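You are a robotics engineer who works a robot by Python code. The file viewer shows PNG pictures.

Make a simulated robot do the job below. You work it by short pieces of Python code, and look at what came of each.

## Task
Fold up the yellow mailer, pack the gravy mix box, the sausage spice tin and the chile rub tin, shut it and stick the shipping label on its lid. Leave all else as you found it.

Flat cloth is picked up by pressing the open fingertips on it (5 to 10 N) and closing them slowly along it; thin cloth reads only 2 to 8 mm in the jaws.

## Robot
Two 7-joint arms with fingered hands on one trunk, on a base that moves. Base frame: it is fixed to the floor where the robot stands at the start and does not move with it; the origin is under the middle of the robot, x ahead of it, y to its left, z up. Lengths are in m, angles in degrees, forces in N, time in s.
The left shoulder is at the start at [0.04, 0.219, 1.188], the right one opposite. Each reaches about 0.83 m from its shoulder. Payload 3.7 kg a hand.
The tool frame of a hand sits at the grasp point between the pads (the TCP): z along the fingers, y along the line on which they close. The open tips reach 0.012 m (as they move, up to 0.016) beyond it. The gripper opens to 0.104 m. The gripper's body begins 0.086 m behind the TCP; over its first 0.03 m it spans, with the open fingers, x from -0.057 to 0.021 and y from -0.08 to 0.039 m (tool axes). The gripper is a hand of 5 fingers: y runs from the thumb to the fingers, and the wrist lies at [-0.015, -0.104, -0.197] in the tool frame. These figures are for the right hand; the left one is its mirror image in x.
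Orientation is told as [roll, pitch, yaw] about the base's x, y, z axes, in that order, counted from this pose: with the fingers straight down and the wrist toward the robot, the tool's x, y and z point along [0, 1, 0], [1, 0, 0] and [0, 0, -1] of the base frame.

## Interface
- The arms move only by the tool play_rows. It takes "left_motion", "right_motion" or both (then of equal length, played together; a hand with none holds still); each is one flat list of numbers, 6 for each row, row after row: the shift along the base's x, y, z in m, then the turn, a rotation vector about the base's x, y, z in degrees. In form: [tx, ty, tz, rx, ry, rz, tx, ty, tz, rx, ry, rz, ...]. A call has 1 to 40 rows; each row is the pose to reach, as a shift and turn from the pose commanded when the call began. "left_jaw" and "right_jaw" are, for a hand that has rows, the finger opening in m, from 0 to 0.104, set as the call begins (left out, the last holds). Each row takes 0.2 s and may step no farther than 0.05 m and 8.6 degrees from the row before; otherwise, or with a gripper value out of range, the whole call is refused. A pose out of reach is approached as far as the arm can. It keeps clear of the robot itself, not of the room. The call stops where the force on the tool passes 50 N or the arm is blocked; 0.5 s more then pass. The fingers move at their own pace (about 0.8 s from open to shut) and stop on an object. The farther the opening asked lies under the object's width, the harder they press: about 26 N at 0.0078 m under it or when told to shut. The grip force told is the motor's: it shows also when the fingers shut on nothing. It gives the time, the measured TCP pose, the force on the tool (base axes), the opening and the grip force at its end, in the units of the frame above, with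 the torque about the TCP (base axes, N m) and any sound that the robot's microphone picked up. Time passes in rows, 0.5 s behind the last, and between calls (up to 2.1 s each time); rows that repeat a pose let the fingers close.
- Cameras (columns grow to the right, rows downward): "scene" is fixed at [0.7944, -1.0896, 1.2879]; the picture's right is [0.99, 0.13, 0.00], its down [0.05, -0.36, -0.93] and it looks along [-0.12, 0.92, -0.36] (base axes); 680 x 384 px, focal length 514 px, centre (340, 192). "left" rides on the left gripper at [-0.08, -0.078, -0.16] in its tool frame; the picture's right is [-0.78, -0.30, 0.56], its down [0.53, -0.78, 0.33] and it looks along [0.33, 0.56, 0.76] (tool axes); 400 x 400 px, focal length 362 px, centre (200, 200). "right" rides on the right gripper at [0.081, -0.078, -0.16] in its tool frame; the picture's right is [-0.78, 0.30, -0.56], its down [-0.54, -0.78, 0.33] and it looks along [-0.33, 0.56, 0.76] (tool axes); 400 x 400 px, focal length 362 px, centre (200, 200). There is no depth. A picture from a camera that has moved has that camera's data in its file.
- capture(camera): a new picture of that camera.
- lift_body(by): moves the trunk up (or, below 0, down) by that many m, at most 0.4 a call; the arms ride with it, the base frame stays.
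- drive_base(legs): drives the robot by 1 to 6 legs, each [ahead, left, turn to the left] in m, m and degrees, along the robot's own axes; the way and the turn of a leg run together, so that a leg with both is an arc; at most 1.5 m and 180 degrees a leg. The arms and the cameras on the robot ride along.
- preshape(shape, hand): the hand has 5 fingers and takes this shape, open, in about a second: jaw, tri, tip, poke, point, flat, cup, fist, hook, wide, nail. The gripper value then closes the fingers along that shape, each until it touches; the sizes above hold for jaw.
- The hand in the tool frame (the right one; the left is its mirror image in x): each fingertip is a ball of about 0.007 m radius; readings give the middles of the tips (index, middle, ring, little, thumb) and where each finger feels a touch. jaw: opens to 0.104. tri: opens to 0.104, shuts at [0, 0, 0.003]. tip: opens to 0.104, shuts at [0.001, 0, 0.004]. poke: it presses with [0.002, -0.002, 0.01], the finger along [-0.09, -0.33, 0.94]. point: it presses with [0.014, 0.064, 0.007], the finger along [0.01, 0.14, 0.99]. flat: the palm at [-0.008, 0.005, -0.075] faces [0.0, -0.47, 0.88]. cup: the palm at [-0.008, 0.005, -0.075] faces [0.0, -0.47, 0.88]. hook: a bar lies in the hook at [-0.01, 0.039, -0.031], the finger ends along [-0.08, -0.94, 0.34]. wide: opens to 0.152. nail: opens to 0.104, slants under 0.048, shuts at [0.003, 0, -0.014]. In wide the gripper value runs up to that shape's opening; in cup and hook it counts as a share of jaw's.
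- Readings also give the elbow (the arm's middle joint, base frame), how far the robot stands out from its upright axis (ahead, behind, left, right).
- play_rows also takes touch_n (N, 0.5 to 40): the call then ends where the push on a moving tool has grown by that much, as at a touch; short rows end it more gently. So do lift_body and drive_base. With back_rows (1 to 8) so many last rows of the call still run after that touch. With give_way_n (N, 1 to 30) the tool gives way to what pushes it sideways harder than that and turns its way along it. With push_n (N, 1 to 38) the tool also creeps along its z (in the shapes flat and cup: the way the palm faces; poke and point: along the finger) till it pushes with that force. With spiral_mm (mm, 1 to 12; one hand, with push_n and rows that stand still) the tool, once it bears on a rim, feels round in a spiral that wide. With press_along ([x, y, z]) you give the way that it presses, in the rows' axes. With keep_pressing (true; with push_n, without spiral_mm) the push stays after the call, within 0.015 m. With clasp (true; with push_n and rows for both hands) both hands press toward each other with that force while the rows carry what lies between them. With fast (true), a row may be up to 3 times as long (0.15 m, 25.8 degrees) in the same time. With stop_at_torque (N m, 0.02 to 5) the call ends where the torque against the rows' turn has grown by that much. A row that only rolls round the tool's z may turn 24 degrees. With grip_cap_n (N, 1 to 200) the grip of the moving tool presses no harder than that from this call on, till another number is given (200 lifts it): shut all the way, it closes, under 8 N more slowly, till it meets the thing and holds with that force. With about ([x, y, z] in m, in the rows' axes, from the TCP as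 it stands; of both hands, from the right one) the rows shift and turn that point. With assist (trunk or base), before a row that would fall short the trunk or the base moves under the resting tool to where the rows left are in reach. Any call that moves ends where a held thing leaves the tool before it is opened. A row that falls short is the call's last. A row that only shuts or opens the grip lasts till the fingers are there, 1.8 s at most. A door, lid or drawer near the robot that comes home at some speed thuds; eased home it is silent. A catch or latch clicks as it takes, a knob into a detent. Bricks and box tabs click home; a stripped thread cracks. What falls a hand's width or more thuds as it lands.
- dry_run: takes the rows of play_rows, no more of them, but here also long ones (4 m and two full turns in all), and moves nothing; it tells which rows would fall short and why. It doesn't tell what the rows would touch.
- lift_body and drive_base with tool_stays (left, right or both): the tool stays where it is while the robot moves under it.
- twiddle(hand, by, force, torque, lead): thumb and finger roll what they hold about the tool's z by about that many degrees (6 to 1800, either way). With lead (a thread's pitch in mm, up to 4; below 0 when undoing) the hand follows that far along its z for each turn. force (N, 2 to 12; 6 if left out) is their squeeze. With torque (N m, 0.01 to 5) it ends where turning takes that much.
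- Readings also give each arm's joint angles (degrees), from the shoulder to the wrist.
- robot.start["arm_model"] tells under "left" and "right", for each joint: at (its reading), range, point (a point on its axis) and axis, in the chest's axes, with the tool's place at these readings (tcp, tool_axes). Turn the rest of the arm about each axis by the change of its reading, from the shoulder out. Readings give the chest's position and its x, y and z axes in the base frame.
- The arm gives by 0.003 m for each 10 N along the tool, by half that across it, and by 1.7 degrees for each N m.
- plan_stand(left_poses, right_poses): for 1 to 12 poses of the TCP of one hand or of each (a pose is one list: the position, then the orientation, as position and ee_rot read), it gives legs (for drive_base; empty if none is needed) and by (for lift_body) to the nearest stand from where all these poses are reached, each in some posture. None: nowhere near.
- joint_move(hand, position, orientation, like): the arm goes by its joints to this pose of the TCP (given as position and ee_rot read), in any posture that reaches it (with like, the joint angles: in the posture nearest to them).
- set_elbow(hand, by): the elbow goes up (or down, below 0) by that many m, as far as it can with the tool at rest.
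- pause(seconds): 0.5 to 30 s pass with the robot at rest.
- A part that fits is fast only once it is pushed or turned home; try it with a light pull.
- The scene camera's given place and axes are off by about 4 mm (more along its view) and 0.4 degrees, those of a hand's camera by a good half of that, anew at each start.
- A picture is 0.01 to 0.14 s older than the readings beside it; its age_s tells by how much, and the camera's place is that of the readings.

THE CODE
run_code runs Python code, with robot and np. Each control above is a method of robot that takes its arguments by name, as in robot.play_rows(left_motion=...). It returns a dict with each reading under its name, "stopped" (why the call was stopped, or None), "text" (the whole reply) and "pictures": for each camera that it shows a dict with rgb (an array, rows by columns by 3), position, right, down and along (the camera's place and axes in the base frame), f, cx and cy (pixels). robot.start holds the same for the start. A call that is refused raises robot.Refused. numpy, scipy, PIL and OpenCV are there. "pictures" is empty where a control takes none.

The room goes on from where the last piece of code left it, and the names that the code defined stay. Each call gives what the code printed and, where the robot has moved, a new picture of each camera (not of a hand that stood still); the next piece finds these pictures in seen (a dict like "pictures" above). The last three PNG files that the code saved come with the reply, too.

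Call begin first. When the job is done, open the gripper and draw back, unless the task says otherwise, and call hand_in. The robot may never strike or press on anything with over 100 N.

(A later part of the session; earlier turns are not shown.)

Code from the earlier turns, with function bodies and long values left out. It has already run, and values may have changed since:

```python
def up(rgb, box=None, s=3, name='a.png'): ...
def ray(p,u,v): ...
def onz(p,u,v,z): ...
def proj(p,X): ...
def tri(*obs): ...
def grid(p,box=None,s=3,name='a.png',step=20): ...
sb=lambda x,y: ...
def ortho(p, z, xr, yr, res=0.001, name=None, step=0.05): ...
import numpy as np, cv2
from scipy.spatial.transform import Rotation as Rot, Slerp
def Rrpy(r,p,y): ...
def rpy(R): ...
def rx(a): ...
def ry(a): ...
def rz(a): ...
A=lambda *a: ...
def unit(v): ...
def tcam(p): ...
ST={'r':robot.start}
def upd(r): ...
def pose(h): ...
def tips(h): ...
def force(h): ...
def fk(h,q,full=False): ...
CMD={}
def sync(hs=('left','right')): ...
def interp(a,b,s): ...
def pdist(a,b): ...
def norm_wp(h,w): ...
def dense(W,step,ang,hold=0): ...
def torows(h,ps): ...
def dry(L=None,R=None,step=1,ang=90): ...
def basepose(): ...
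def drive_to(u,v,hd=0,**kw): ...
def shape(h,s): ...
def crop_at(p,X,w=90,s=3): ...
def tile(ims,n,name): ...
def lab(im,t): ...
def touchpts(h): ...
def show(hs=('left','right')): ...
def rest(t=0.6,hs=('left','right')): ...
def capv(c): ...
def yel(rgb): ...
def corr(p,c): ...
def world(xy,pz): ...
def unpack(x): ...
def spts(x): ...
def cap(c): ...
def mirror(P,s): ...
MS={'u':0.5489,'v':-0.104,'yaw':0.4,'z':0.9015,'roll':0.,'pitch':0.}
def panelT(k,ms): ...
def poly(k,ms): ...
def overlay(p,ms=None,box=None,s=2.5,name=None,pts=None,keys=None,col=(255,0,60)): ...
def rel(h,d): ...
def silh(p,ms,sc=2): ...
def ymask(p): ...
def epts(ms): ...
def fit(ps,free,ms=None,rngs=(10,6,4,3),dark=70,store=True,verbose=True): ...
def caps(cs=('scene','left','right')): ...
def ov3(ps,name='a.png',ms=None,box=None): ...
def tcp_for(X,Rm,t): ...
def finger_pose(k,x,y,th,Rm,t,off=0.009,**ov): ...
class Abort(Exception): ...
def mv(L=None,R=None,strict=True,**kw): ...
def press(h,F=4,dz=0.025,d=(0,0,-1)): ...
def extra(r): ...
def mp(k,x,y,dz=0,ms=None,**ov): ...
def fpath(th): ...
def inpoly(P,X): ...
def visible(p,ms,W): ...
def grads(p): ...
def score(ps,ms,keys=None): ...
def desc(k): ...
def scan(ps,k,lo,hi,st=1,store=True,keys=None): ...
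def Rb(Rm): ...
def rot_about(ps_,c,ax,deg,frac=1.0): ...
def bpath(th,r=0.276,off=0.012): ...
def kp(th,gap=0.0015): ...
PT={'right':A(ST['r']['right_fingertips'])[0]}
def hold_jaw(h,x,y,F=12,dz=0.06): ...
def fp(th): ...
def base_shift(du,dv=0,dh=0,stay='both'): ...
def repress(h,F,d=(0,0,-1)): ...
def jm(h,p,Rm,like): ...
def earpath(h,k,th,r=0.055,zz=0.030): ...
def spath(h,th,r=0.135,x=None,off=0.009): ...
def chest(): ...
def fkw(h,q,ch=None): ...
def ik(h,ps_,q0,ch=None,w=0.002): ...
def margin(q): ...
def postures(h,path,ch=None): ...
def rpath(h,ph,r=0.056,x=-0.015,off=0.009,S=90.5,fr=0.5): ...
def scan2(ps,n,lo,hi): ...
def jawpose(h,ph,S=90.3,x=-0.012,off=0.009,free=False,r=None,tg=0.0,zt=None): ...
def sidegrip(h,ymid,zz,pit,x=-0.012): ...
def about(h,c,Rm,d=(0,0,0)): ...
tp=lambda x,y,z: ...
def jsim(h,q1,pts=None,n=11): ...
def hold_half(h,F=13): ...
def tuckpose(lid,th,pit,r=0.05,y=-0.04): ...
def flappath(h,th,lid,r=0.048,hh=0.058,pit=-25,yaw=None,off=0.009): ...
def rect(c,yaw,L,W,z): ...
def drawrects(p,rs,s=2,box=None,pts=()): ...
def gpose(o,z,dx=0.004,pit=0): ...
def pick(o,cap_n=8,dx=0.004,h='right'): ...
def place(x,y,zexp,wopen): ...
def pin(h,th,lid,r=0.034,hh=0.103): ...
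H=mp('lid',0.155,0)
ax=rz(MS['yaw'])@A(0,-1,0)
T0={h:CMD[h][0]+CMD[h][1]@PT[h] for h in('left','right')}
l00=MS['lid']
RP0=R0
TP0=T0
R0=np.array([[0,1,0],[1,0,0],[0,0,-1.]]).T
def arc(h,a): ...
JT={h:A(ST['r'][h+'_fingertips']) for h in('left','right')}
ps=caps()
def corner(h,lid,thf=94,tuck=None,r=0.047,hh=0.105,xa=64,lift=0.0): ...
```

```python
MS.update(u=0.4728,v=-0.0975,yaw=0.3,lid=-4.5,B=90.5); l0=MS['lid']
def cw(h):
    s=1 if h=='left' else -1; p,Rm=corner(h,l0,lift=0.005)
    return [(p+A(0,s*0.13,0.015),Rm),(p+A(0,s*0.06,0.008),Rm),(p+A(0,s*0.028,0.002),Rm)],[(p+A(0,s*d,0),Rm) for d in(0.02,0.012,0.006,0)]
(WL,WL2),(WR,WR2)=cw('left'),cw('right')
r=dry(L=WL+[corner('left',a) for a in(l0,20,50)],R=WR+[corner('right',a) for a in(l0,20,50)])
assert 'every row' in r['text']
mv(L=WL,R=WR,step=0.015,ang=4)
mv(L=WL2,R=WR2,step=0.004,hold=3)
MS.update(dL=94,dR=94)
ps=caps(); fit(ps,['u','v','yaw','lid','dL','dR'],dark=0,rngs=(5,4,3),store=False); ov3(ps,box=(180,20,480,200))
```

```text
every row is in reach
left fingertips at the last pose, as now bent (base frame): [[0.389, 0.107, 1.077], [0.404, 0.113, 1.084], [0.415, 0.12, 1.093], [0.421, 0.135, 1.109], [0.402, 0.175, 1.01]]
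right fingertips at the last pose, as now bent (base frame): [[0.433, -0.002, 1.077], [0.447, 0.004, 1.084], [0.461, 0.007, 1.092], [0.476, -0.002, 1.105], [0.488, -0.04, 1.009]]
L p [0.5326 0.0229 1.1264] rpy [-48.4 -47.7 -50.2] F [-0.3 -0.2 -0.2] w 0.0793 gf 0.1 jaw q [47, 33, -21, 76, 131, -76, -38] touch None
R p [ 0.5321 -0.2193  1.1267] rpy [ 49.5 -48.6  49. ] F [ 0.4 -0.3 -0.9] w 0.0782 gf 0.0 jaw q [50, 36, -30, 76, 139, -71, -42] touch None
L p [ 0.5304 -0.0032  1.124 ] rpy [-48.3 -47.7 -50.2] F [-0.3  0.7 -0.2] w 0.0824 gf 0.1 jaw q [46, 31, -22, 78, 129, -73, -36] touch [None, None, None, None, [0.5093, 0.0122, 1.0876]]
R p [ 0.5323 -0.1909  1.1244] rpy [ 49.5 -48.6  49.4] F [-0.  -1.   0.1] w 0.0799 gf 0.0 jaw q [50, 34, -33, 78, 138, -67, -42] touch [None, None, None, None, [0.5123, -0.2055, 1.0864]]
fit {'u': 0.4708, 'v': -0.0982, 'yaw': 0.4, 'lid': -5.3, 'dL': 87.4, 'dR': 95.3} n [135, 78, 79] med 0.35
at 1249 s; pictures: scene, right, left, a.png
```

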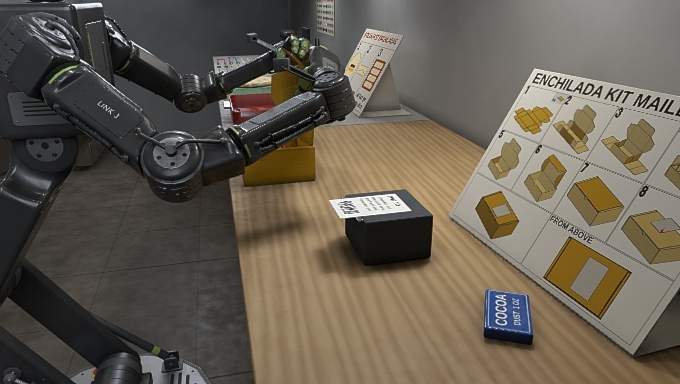

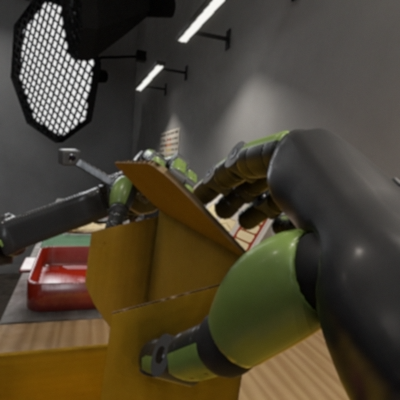

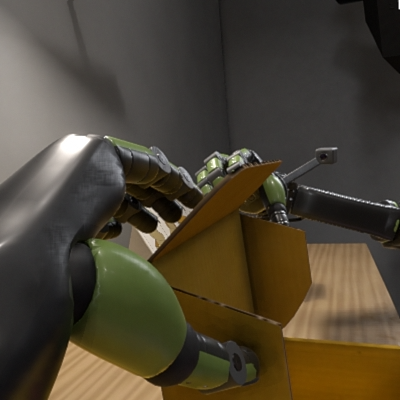

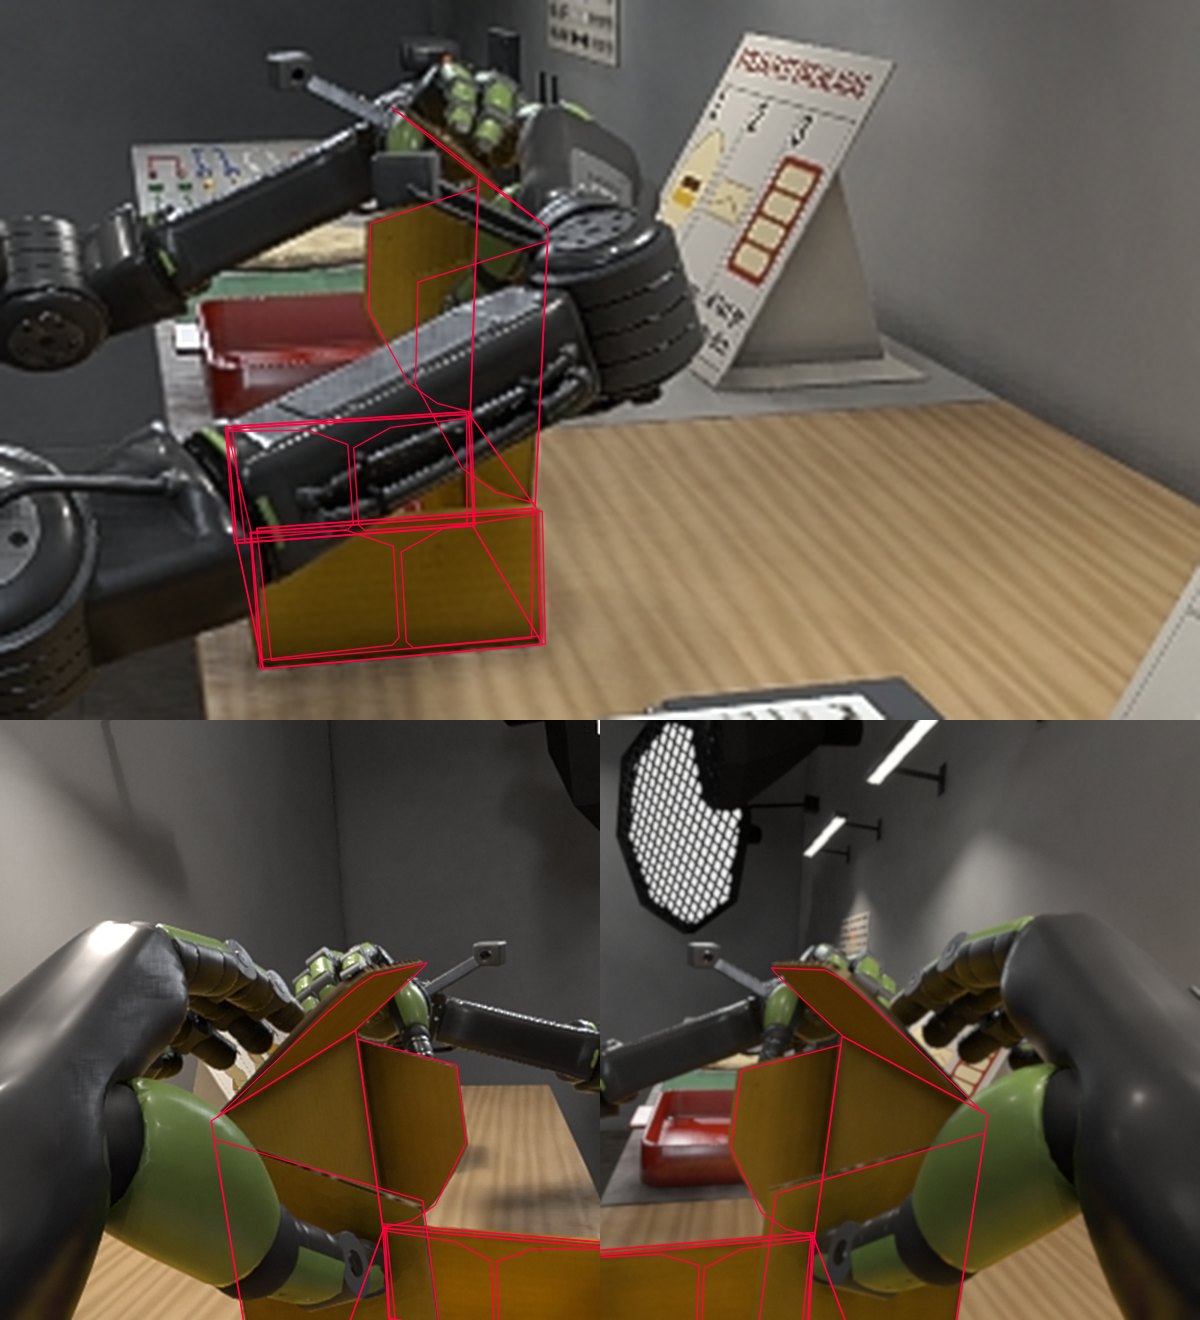

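```python
TF={'left':97,'right':95.5}
mv(L=[corner('left',l0,TF['left'],lift=0.001)],R=[corner('right',l0,TF['right'],lift=0.001)],step=0.002,hold=1)
As=[-1,2,5,8,11,14]
def cpath(h,As): return [corner(h,a,TF[h],tuck=np.interp(a,[-4,15,50],[55,62,64])) for a in As]
mv(L=cpath('left',As),R=cpath('right',As),step=0.005,ang=3,hold=2)
As=[17,20,23,26]
mv(L=cpath('left',As),R=cpath('right',As),step=0.005,ang=3,hold=2)
MS.update(lid=24,tuck=62)
ps=caps(); fit(ps,['u','v','yaw','lid','tuck','B'],dark=0,rngs=(10,8,5,3),store=False); ov3(ps,box=(180,20,480,200))
```

```text
L p [ 0.5299 -0.0094  1.1226] rpy [-44.9 -44.7 -54.9] F [ 0.3  1.6 -0.3] w 0.0775 gf 0.0 jaw q [49, 31, -24, 77, 127, -75, -35] touch [None, None, None, None, [0.5097, 0.01, 1.0882]]
R p [ 0.5316 -0.1874  1.1232] rpy [ 46.1 -45.6  53.8] F [ 0.3 -1.4  0.2] w 0.0766 gf 0.1 jaw q [53, 34, -35, 76, 136, -69, -40] touch [None, None, None, None, [0.512, -0.2059, 1.0872]]
L p [ 0.4851 -0.0108  1.1079] rpy [-17.6 -48.6 -76.4] F [0.5 0.5 0.1] w 0.0794 gf 0.0 jaw q [42, 35, -21, 91, 124, -74, -47] touch [None, None, None, None, [0.4777, 0.0113, 1.0696]]
R p [ 0.4891 -0.1855  1.1072] rpy [ 18.5 -49.8  76. ] F [ 0.1 -0.6  2.3] w 0.0791 gf 1.1 jaw q [47, 38, -31, 90, 131, -67, -52] touch [[0.488, -0.1555, 1.1336], [0.5049, -0.1541, 1.1307], None, None, [0.4829, -0.2043, 1.069]]
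L p [ 0.4614 -0.0112  1.0921] rpy [  0.9 -49.3 -90.4] F [-0.1  0.4 -0.5] w 0.0769 gf 0.1 jaw q [35, 36, -17, 100, 122, -72, -56] touch [None, None, None, None, [0.4607, 0.0113, 1.054]]
R p [ 0.4623 -0.1852  1.0919] rpy [ -0.3 -50.9  90.4] F [ 0.5 -0.5  2. ] w 0.0779 gf 0.0 jaw q [40, 41, -29, 99, 130, -64, -62] touch [[0.4564, -0.1546, 1.1184], [0.4728, -0.1533, 1.1179], [0.488, -0.1586, 1.1182], None, [0.4632, -0.2069, 1.0526]]
fit {'u': 0.4721, 'v': -0.0931, 'yaw': -0.0, 'lid': 26.1, 'tuck': 66.8, 'B': 89.1} n [216, 101, 93] med 0.55
at 1256 s; pictures: scene, right, left, a.png
```

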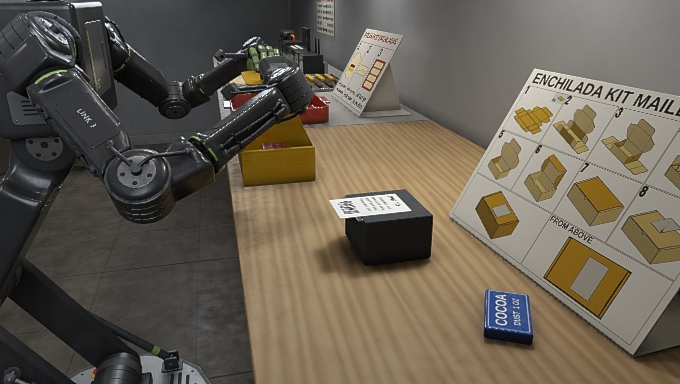

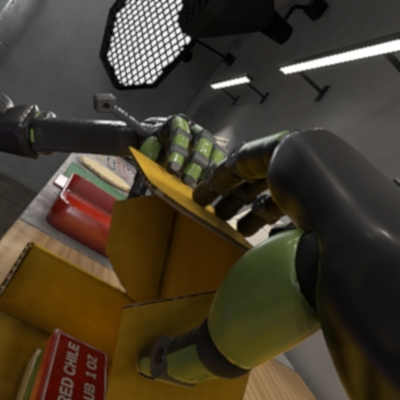

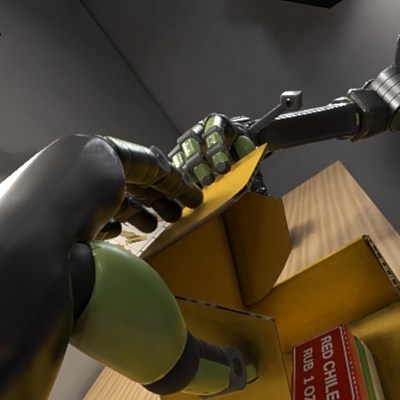

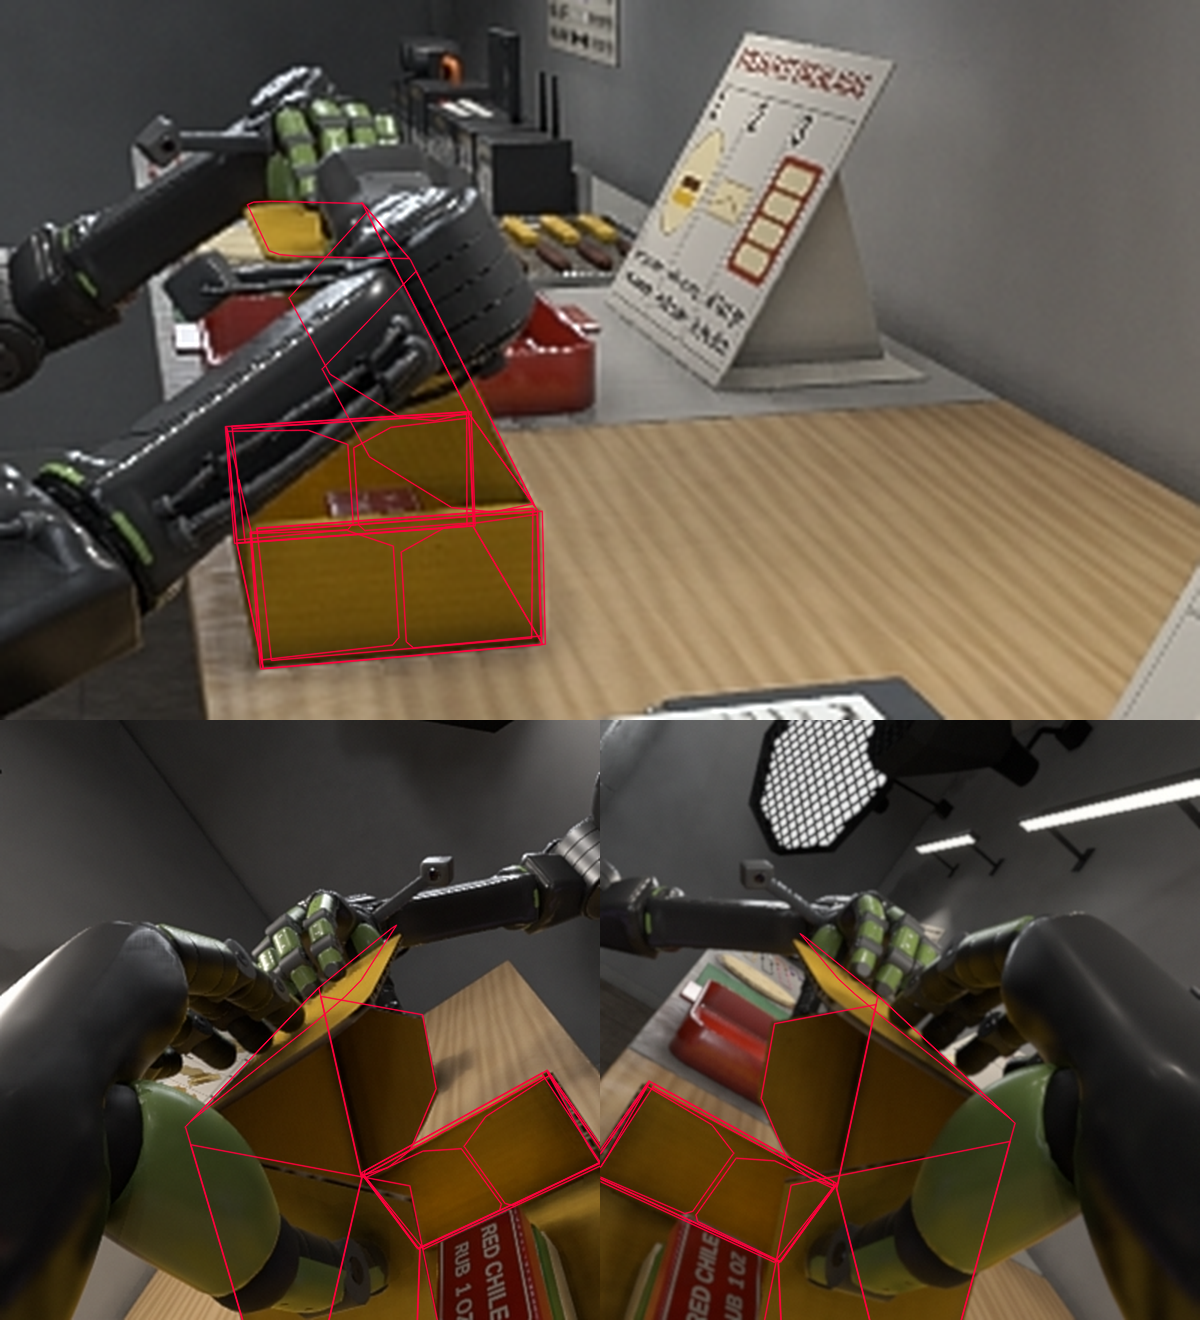

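```python
As=[29,32,35,38,41,44,47,50,52]
mv(L=cpath('left',As),R=cpath('right',As),step=0.005,ang=3,hold=2)
MS.update(lid=51,tuck=66)
ps=caps(); fit(ps,['u','v','yaw','lid','tuck','B'],dark=0,rngs=(10,8,5,3),store=False); ov3(ps,box=(180,40,420,200))
```

```text
L p [ 0.4195 -0.0119  1.0408] rpy [  37.2  -42.6 -117. ] F [ 0.1  0.9 -0.2] w 0.0809 gf 0.0 jaw q [18, 36, -10, 112, 118, -69, -84] touch [None, None, None, None, [0.4359, 0.0105, 1.0068]]
R p [ 0.4223 -0.1842  1.04  ] rpy [-37.8 -43.4 118.7] F [-1.1 -1.3  2.5] w 0.0781 gf 1.2 jaw q [23, 42, -21, 111, 125, -62, -90] touch [[0.4045, -0.153, 1.0609], [0.4198, -0.1515, 1.0705], None, None, [0.4392, -0.2063, 1.0046]]
fit {'u': 0.4719, 'v': -0.098, 'yaw': 0.2, 'lid': 49.9, 'tuck': 67.7, 'B': 90.5} n [239, 102, 85] med 0.54
at 1260 s; pictures: scene, right, left, a.png
```

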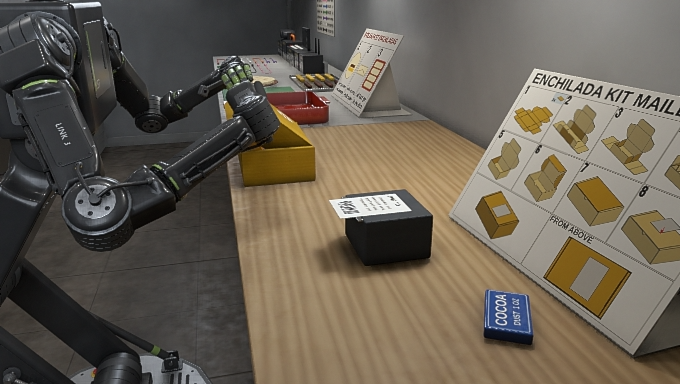

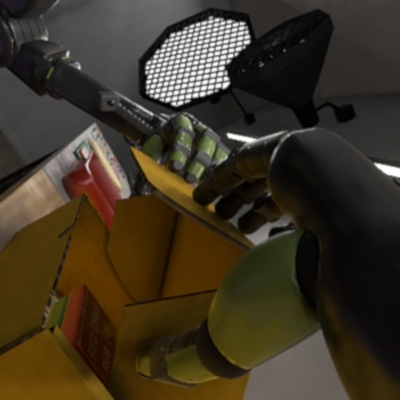

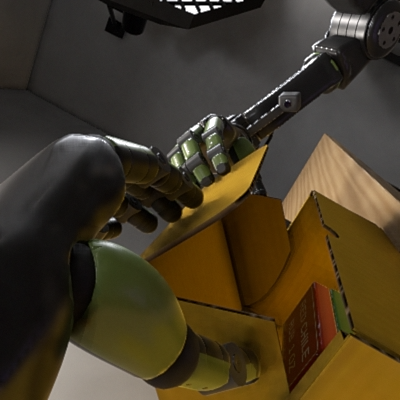

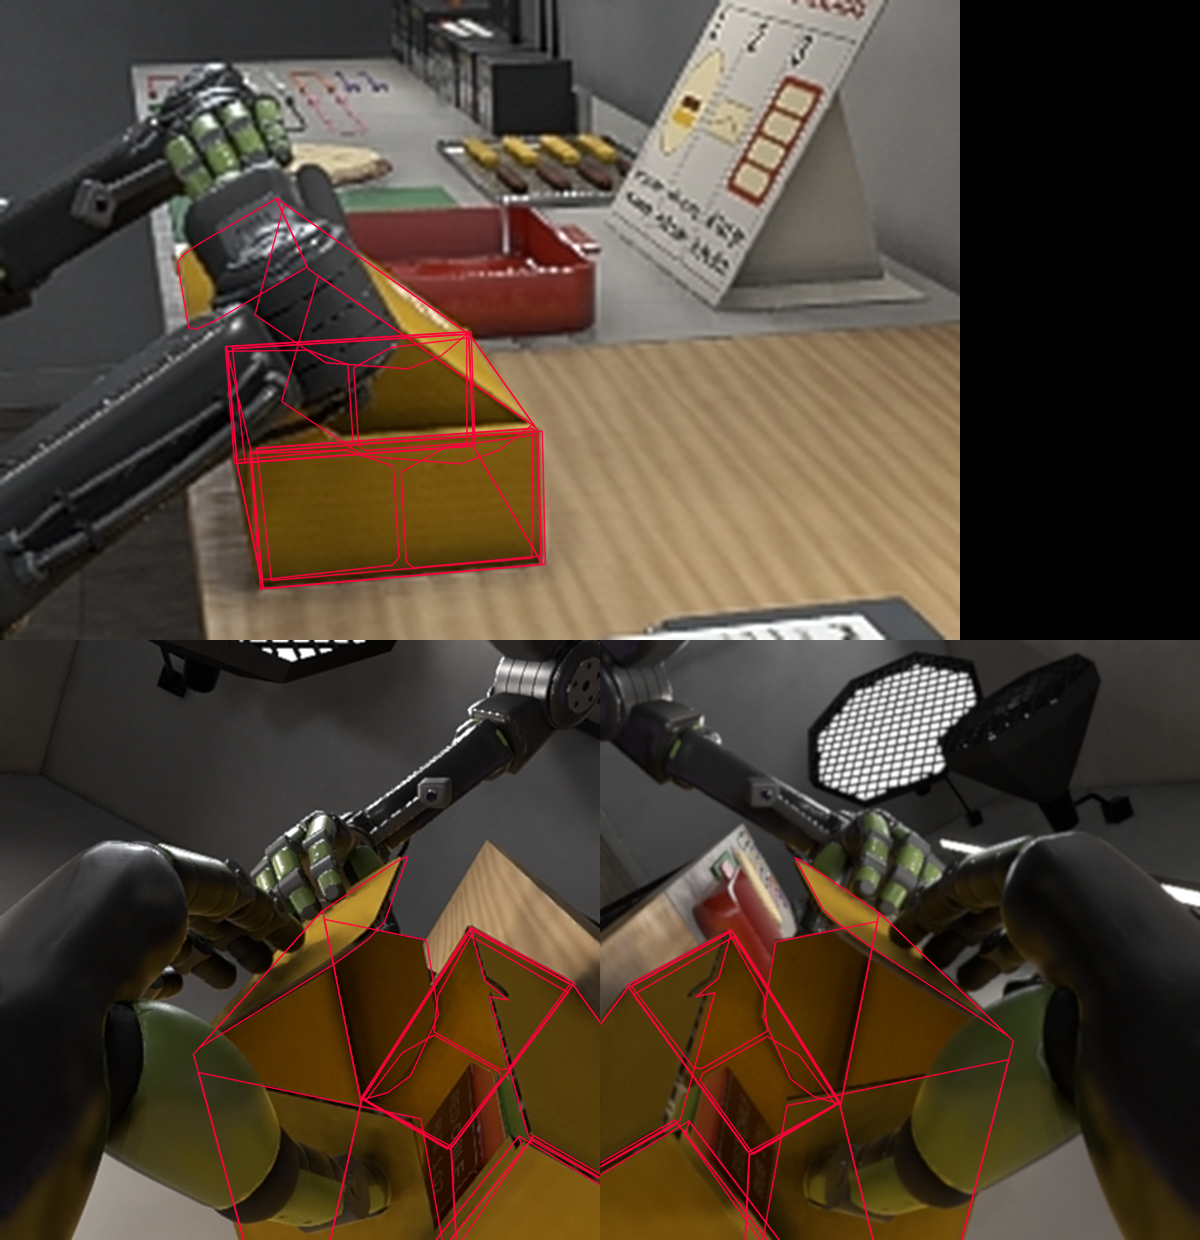

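```python
MS.update(u=0.4722,v=-0.0975,yaw=0.2,lid=50,tuck=67,B=90.3,dL=90,dR=93)
mv(L=[rel('left',(-0.002,0.02,0.004)),rel('left',(-0.015,0.08,0.035))],step=0.008)
mv(L=[(A(0.39,0.09,1.14),Rrpy(10,-20,-70))],step=0.02,ang=5,lj=0.05)
mv(L=[(A(0.39,0.03,1.17),Rrpy(0,-3,-25))],step=0.02,ang=5)
JW=A(ST['r']['left_fingertips']); print(JW)
from scipy.optimize import brentq
def wedge(lid,th,r=0.042,y=0.025,lift=0.0):
    T=mp('tuck',0.3065+r,y,-0.0086,lid=lid,tuck=th); Rl,_=panelT('lid',{**MS,'lid':lid}); C=mp('lid',0.3065,0,lid=lid)
    def fr(a):
        Rm=Rb(Rrpy(0,a,0)); return T-Rm@JW[4],Rm
    def gap(a):
        p,Rm=fr(a); return min((p+Rm@JW[i]-C)@(-Rl[:,2]) for i in(0,1))-0.0086-lift
    return fr(brentq(gap,-70,35))
WP=[(49,52),(50,70),(50,85),(51,98),(53,108),(60,108),(68,106)]
PP=[wedge(*a) for a in WP]
for p in PP: print(p[0].round(3),rpy(p[1]).round())
postures('left',PP); r=dry(L=[(PP[0][0]+A(0,0.01,0.05),PP[0][1])]+PP); show()
ps=caps(); fit(ps,['u','v','yaw','lid','tuck'],dark=0,rngs=(5,3),store=False); ov3(ps,box=(180,40,420,200))
```

```text
L p [0.4047 0.066  1.0751] rpy [  37.1  -42.8 -117. ] F [ 0.   0.  -0.9] w 0.0821 gf 0.1 jaw q [15, 45, 2, 111, 129, -77, -84] touch None
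L p [0.3902 0.0898 1.1426] rpy [  9.9 -19.9 -70.1] F [0.  0.1 0.8] w 0.0489 gf 0.1 jaw q [38, 73, -9, 130, 109, -64, -22] touch None
L p [0.3913 0.0276 1.1698] rpy [ -0.1  -2.7 -25.3] F [-0.5  0.6  0.4] w 0.0489 gf 0.0 jaw q [86, 47, -45, 133, 83, -102, 54] touch None
[[-0.006   0.0316  0.0041]
 [ 0.0109  0.032   0.0036]
 [ 0.0265  0.033  -0.0003]
 [ 0.0429  0.0357 -0.0118]
 [-0.0005 -0.0318  0.0027]]
[ 0.423 -0.072  1.078] [0. 4. 0.]
[ 0.423 -0.072  1.069] [ 0. -7.  0.]
[ 0.427 -0.072  1.062] [  0. -13.   0.]
[ 0.432 -0.072  1.054] [  0. -17.   0.]
[ 0.435 -0.072  1.045] [ -0. -18.   0.]
[ 0.428 -0.072  1.031] [ -0. -25.   0.]
[ 0.421 -0.072  1.014] [  0. -34.   0.]
[  82.   21.  -65.  122.   59. -115.   86.] -> [  97.   13. -116.  139.   19. -115.  125.] margin 0 True elbow [0.36 0.21 1.17] [0.38 0.17 1.23]
[  82.   21.  -65.  122.   59. -115.   86.] -> [  97.   13. -116.  139.   19. -115.  125.] margin 0 True elbow [0.36 0.21 1.17] [0.38 0.17 1.23]
[  82.   21.  -65.  122.   59. -115.   86.] -> [  97.   13. -116.  139.   19. -115.  125.] margin 0 True elbow [0.36 0.21 1.17] [0.38 0.17 1.23]
[  82.   21.  -65.  122.   59. -115.   86.] -> [  97.   13. -116.  139.   19. -115.  125.] margin 0 True elbow [0.36 0.21 1.17] [0.38 0.17 1.23]
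[  85.   23.  -68.  122.   62. -112.   88.] -> [  97.   13. -116.  139.   19. -115.  125.] margin 0 True elbow [0.36 0.22 1.18] [0.38 0.17 1.23]
[  85.   23.  -68.  122.   62. -112.   88.] -> [  97.   13. -116.  139.   19. -115.  125.] margin 0 True elbow [0.36 0.22 1.18] [0.38 0.17 1.23]
[  82.   21.  -65.  122.   59. -115.   86.] -> [  97.   13. -116.  139.   19. -115.  125.] margin 0 True elbow [0.36 0.21 1.17] [0.38 0.17 1.23]
every row is in reach
left fingertips at the last pose, as now bent (base frame): [[0.448, 0.089, 1.029], [0.442, 0.105, 1.029], [0.435, 0.119, 1.033], [0.424, 0.133, 1.044], [0.395, 0.075, 0.994]]
L p [0.3913 0.0276 1.1698] rpy [ -0.1  -2.7 -25.3] F [-0.5  0.6  0.4] w 0.0489 gf 0.0 jaw q [86, 47, -45, 133, 83, -102, 54] touch None
R p [ 0.4228 -0.1842  1.0397] rpy [-37.9 -43.3 118.6] F [-1.7 -1.6  1.9] w 0.0783 gf 0.0 jaw q [23, 42, -21, 111, 125, -61, -90] touch [[0.4056, -0.154, 1.0604], [0.4206, -0.1504, 1.0688], None, None, [0.4406, -0.2068, 1.0051]]
fit {'u': 0.4722, 'v': -0.0973, 'yaw': 0.3, 'lid': 50.9, 'tuck': 66.6} n [238, 128, 99] med 0.41
at 1268 s; pictures: scene, left, a.png
```

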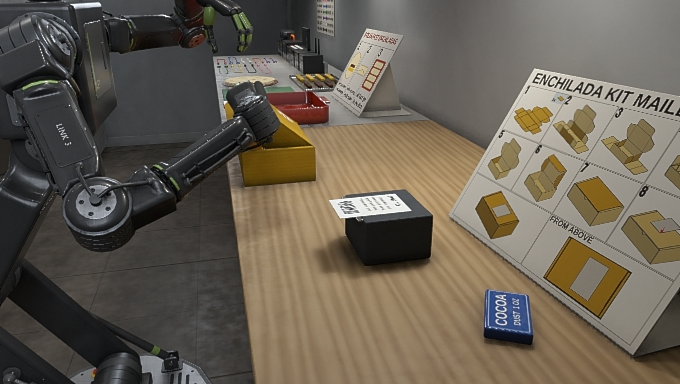

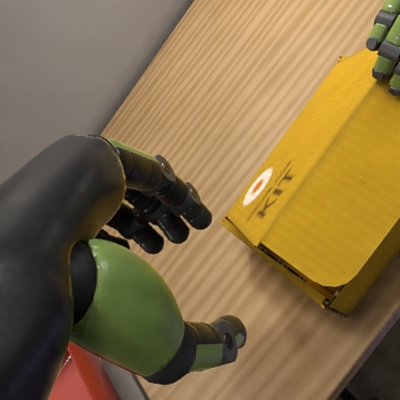

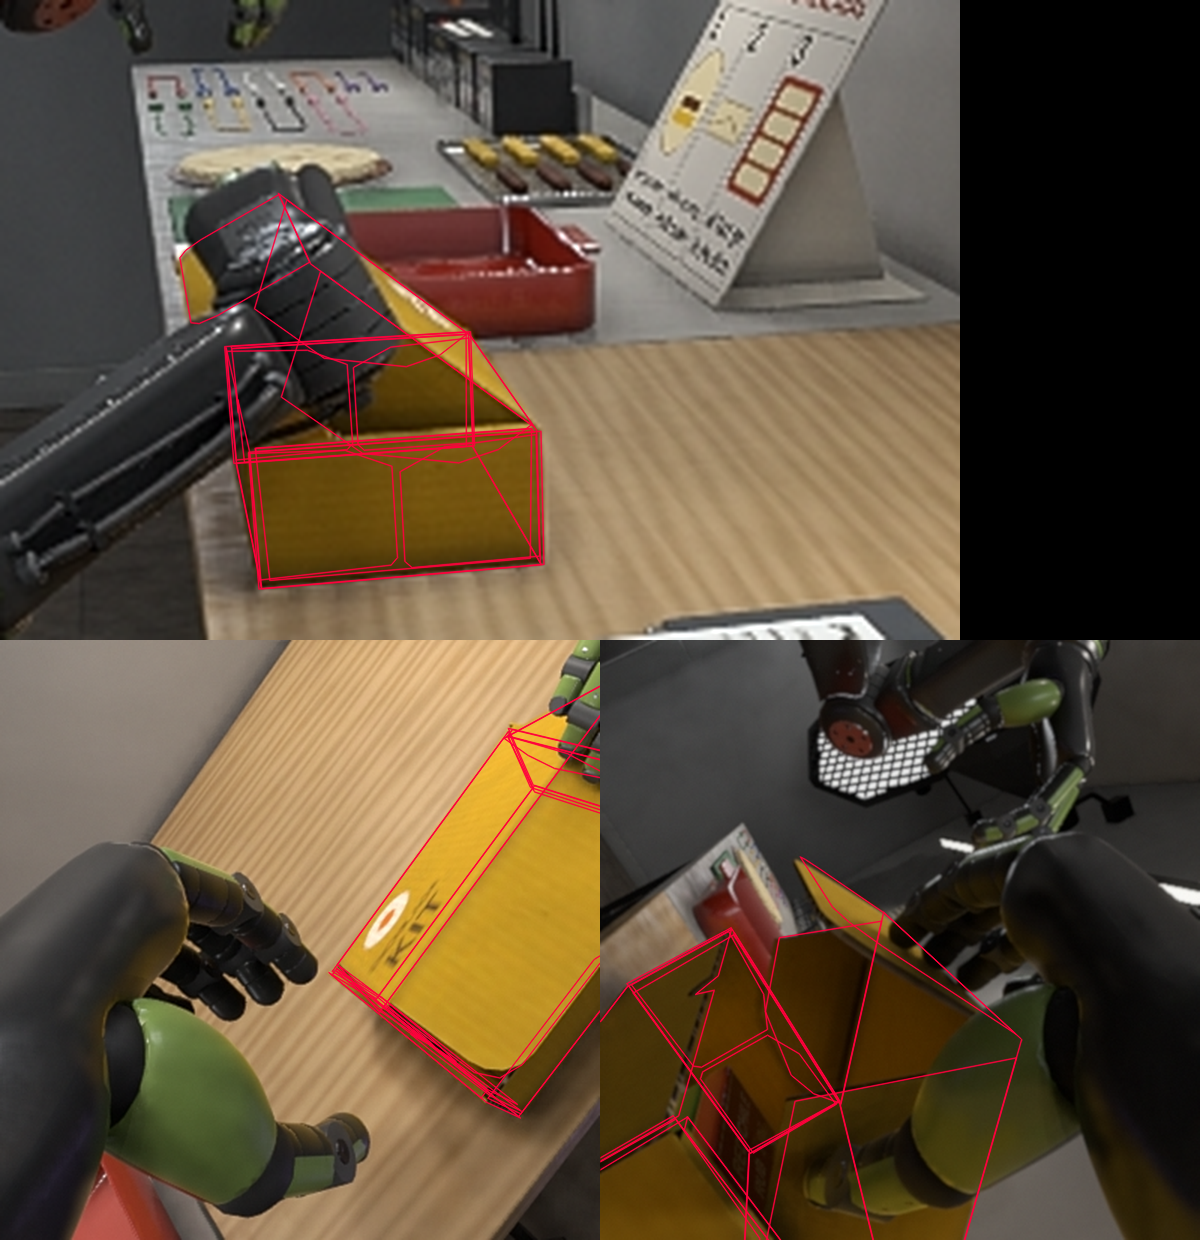

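```python
def best(h,path,seeds):
    out=-99
    for sd in seeds:
        q=sd; m=99
        for p in path:
            q,e=ik(h,p,q); m=min(m,margin(q) if e<0.5 else -99)
        if m>out: out,qq=m,q
    return round(out),(qq.round() if out>-99 else None)
RB=Rb(rx(0)@Rrpy(0,-14,90)); RB=Rot.from_rotvec(np.radians(10)*A(0,1,0)).as_matrix()@RB
BS=(mp('base',0.093,0.015,0.03),RB); print(rpy(RB))
for du,dv,dz in[(0,0,0),(0,-0.1,0),(0,-0.15,0),(-0.04,-0.1,0),(-0.04,-0.05,0),(0,-0.1,0.06),(0.02,-0.18,0.0),(-0.03,-0.15,0)]:
    d=A(du,dv,dz)
    print((du,dv,dz),'L',best('left',[(p-d,R_) for p,R_ in PP[::2]],[[85,30,-70,115,55,-95,75],[95,45,-85,115,55,-85,85]]),'R',best('right',[(BS[0]-d,BS[1])],[[60,30,-45,60,100,-80,-70]]),best('right',[(CMD['right'][0]-d,CMD['right'][1])],[[23,42,-21,111,125,-61,-90]]))
```

```text
[ 10.3012 -13.8178  87.7175]
(0, 0, 0) L (0, array([  97.,   13., -116.,  139.,   19., -115.,  125.])) R (33, array([ 63.,  10., -51.,  51.,  97., -77., -58.])) (33, array([ 23.,  42., -21., 111., 124., -61., -89.]))
(0, -0.1, 0) L (-99, None) R (18, array([ 67.,  -5., -53.,  37.,  94., -72., -59.])) (31, array([ 30.,  31., -34., 113., 109., -51., -79.]))
(0, -0.15, 0) L (-99, None) R (5, array([ 73., -18., -51.,  16.,  95., -70., -67.])) (33, array([ 33.,  24., -38., 111., 101., -49., -74.]))
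(-0.04, -0.1, 0) L (0, array([ 66.,  48., -89., 144.,  -3., -96.,  89.])) R (-99, None) (41, array([ 35.,  28., -34., 103., 112., -55., -83.]))
(-0.04, -0.05, 0) L (4, array([  74.,   35.,  -96.,  140.,   -0., -105.,   95.])) R (6, array([ 77., -11., -52.,   8., 100., -78., -78.])) (41, array([ 32.,  34., -29., 103., 118., -59., -87.]))
(0, -0.1, 0.06) L (0, array([ 58.,  47., -99., 144., -20., -99.,  94.])) R (13, array([ 65., -10., -52.,  23.,  95., -70., -71.])) (37, array([ 24.,  30., -34., 107., 111., -53., -91.]))
(0.02, -0.18, 0.0) L (-99, None) R (5, array([ 70., -18., -54.,  24.,  93., -67., -60.])) (30, array([ 31.,  20., -40., 114.,  92., -47., -69.]))
(-0.03, -0.15, 0) L (-99, None) R (-99, None) (40, array([ 36.,  23., -38., 104., 104., -50., -78.]))
at 1268 s; pictures: none, as the robot has not moved
```

```python
base_shift(-0.05,0.0,20,stay='both'); show()
postures('left',PP); postures('right',[BS])
r=dry(L=[(PP[0][0]+A(0,0.01,0.05),PP[0][1])]+PP)
ps=caps(); fit(ps,['u','v','yaw','lid','tuck'],dark=0,rngs=(5,3),store=False); ov3(ps,box=(180,40,420,200))
```

```text
base (array([-0.0282, -0.1143,  0.    ]), 19.5) None []
L p [0.3928 0.0283 1.1699] rpy [ -0.1  -2.6 -25.2] F [-0.3 -0.2 -1. ] w 0.0489 gf 0.1 jaw q [87, 23, -55, 108, 74, -92, 34] touch None
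R p [ 0.4226 -0.1833  1.0395] rpy [-37.7 -43.6 118.4] F [-2.2 -1.2  2.1] w 0.0776 gf 0.6 jaw q [-7, 55, 10, 115, 134, -56, -96] touch [[0.4055, -0.1524, 1.0607], [0.4204, -0.1512, 1.068], None, None, [0.4397, -0.2058, 1.0043]]
[  66.  -10.  -50.   96.   31. -115.   48.] -> [ 51.   7. -75. 120. -11. -91.  64.] margin 0 True elbow [0.23 0.14 1.09] [0.17 0.21 1.01]
[  78.   -2.  -62.   96.   47. -106.   60.] -> [ 66.   9. -87. 120.  -2. -92.  79.] margin 9 True elbow [0.24 0.18 1.14] [0.2  0.23 1.07]
[  66.  -10.  -50.   96.   31. -115.   48.] -> [ 51.   7. -75. 120. -11. -91.  64.] margin 0 True elbow [0.23 0.14 1.09] [0.17 0.21 1.01]
[  73.   -5.  -57.   96.   41. -110.   56.] -> [ 59.   8. -82. 120.  -6. -92.  73.] margin 5 True elbow [0.24 0.17 1.12] [0.19 0.22 1.04]
[  66.  -10.  -50.   96.   31. -115.   48.] -> [ 51.   7. -75. 120. -11. -91.  64.] margin 0 True elbow [0.23 0.14 1.09] [0.17 0.21 1.01]
[ 87.   2. -71.  96.  57. -98.  67.] -> [ 75.   9. -95. 120.   3. -92.  90.] margin 17 True elbow [0.24 0.2  1.19] [0.22 0.24 1.12]
[  66.  -10.  -50.   96.   31. -115.   48.] -> [ 51.   7. -75. 120. -11. -91.  64.] margin 0 True elbow [0.23 0.14 1.09] [0.17 0.21 1.01]
[ 48.  20. -11.  63.  73. -92. -55.] -> [ 48.  20. -11.  63.  73. -92. -55.] margin 23 True elbow [ 0.34 -0.32  1.02] [ 0.34 -0.32  1.02]
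[ 54.  32. -38.  63.  96. -77. -54.] -> [ 54.  32. -38.  63.  96. -77. -54.] margin 38 True elbow [ 0.36 -0.38  1.05] [ 0.36 -0.38  1.05]
[ 49.  25. -21.  63.  82. -87. -54.] -> [ 49.  25. -21.  63.  82. -87. -54.] margin 28 True elbow [ 0.35 -0.35  1.03] [ 0.35 -0.35  1.03]
[ 59.  36. -52.  63. 107. -71. -55.] -> [ 59.  36. -52.  63. 107. -71. -55.] margin 44 True elbow [ 0.36 -0.39  1.08] [ 0.36 -0.39  1.08]
[ 69.  40. -71.  63. -58.  63. 121.] -> [ 69.  40. -71.  63. -58.  63. 121.] margin 51 True elbow [ 0.37 -0.41  1.12] [ 0.37 -0.41  1.12]
[ 54.  32. -37.  63.  95. -78. -53.] -> [ 54.  32. -37.  63.  95. -78. -53.] margin 37 True elbow [ 0.36 -0.38  1.05] [ 0.36 -0.38  1.05]
[ 59.  36. -50.  63. -74.  72. 125.] -> [ 59.  36. -50.  63. -74.  72. 125.] margin 43 True elbow [ 0.36 -0.39  1.08] [ 0.36 -0.39  1.08]
[ 48.  18.  -8.  63.  70. -94. -55.] -> [ 48.  18.  -8.  63.  70. -94. -55.] margin 21 True elbow [ 0.34 -0.32  1.01] [ 0.34 -0.32  1.01]
every row is in reach
left fingertips at the last pose, as now bent (base frame): [[0.449, 0.09, 1.029], [0.443, 0.106, 1.029], [0.436, 0.12, 1.033], [0.426, 0.133, 1.044], [0.397, 0.076, 0.994]]
fit {'u': 0.474, 'v': -0.0955, 'yaw': 0.3, 'lid': 50.6, 'tuck': 65.6} n [239, 130, 98] med 0.4
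at 1271 s; pictures: scene, a.png
```

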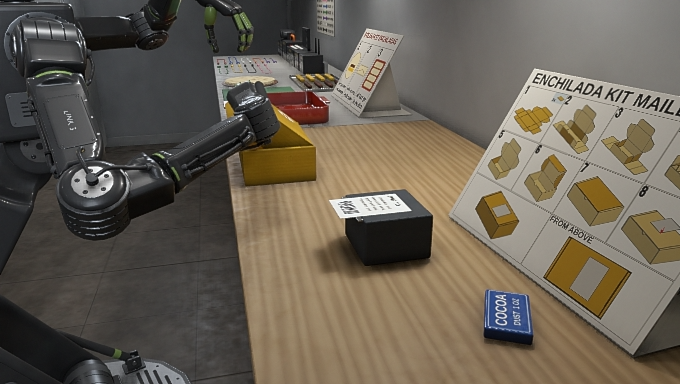

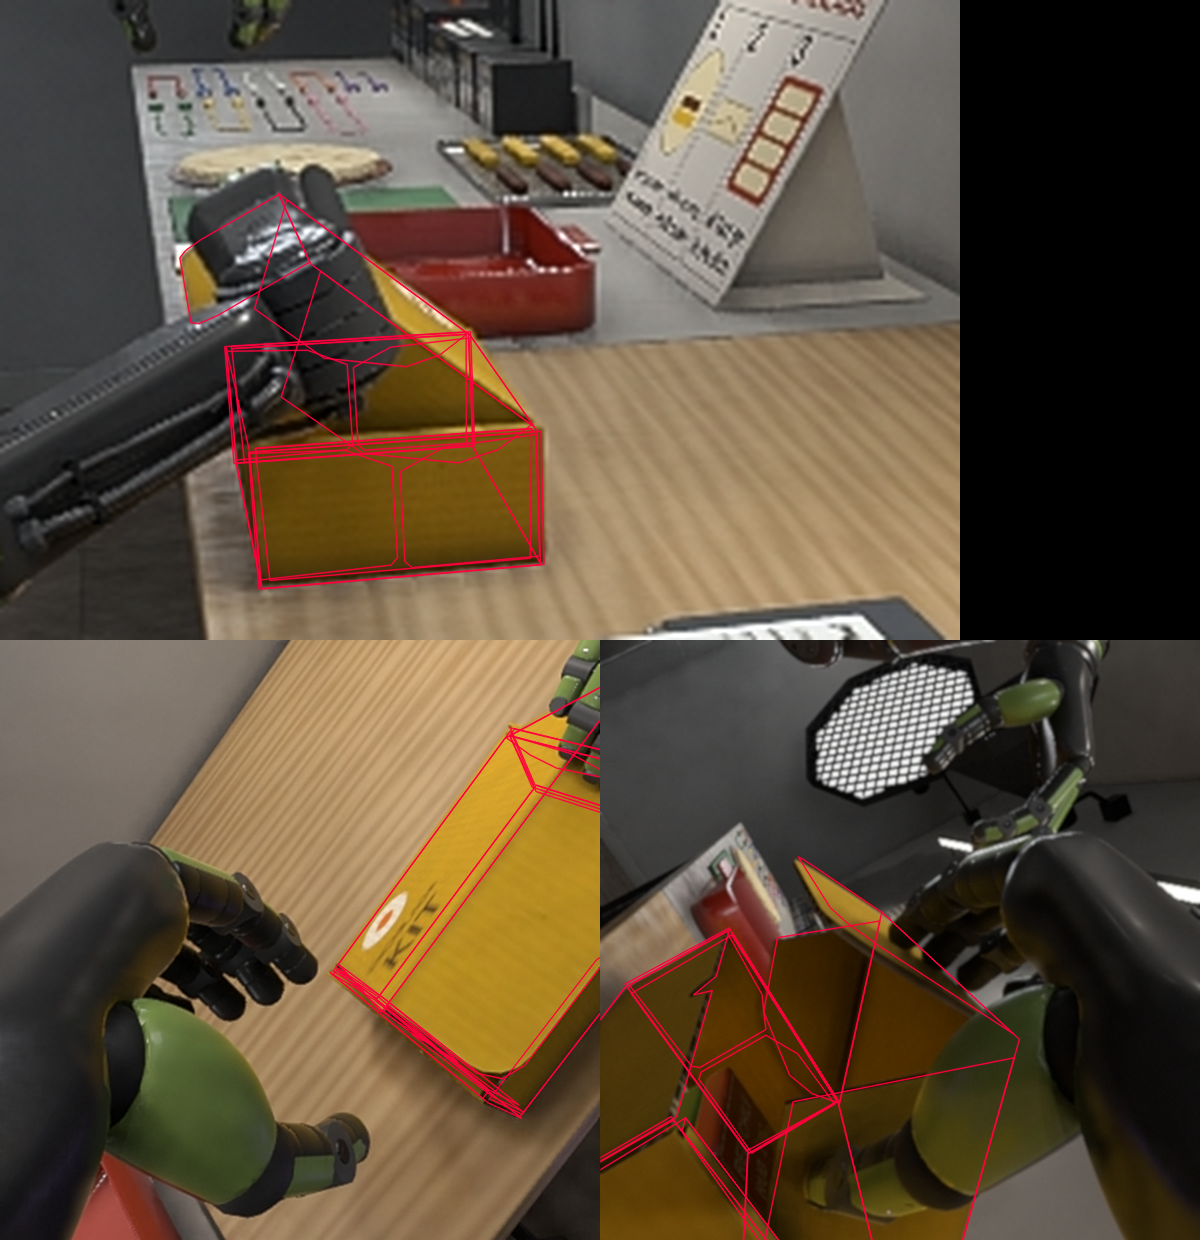

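```python
MS.update(u=0.4735,v=-0.0965,yaw=0.3,lid=50.5,tuck=66)
sync('left'); P=wedge(50.5,64)
mv(L=[(P[0]+A(-0.005,0.03,0.07),P[1]),(P[0]+A(0,0,0.025),P[1])],step=0.015,ang=4)
mv(L=[P],step=0.004,hold=2); show('right')
sync('right')
mv(R=[rel('right',(-0.002,-0.008,0.008)),rel('right',(-0.005,-0.03,0.016)),rel('right',(-0.01,-0.10,0.04))],step=0.006)
show('left')
ps=caps(); fit(ps,['u','v','yaw','lid','tuck'],dark=0,rngs=(8,5,3)); ov3(ps,box=(180,40,420,200))
```

```text
L p [ 0.4226 -0.0694  1.097 ] rpy [-0.1 -4.1  0.2] F [ 0.5 -0.9 -0.1] w 0.0489 gf 0.1 jaw q [92, 6, -76, 105, 55, -94, 74] touch None
L p [ 0.4222 -0.0687  1.0718] rpy [-0.1 -4.2  0.2] F [0.5 0.2 0.5] w 0.0493 gf 0.0 jaw q [89, 6, -78, 106, 52, -92, 76] touch [[0.4512, -0.0749, 1.0651], None, None, None, None]
R p [ 0.4226 -0.1835  1.0397] rpy [-37.7 -43.6 118.4] F [-0.8 -1.5  1.1] w 0.0771 gf 0.4 jaw q [-7, 55, 10, 115, 134, -56, -96] touch [[0.405, -0.1529, 1.0614], [0.4202, -0.1517, 1.0678], None, None, [0.44, -0.206, 1.0043]]
R p [ 0.4145 -0.2829  1.08  ] rpy [-37.6 -43.6 118.4] F [ 1.2 -0.4 -0.1] w 0.0792 gf 0.1 jaw q [-20, 56, 35, 110, 142, -72, -94] touch None
L p [ 0.4223 -0.0686  1.0717] rpy [-0.1 -4.1  0.2] F [-0.4 -0.1  0.5] w 0.0501 gf 0.1 jaw q [90, 6, -79, 106, 52, -92, 76] touch [[0.4501, -0.075, 1.0652], None, None, None, None]
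fit {'u': 0.4755, 'v': -0.0958, 'yaw': 0.1, 'lid': 50.7, 'tuck': 63.3} n [228, 49, 158] med 0.4
at 1282 s; pictures: scene, right, left, a.png
```

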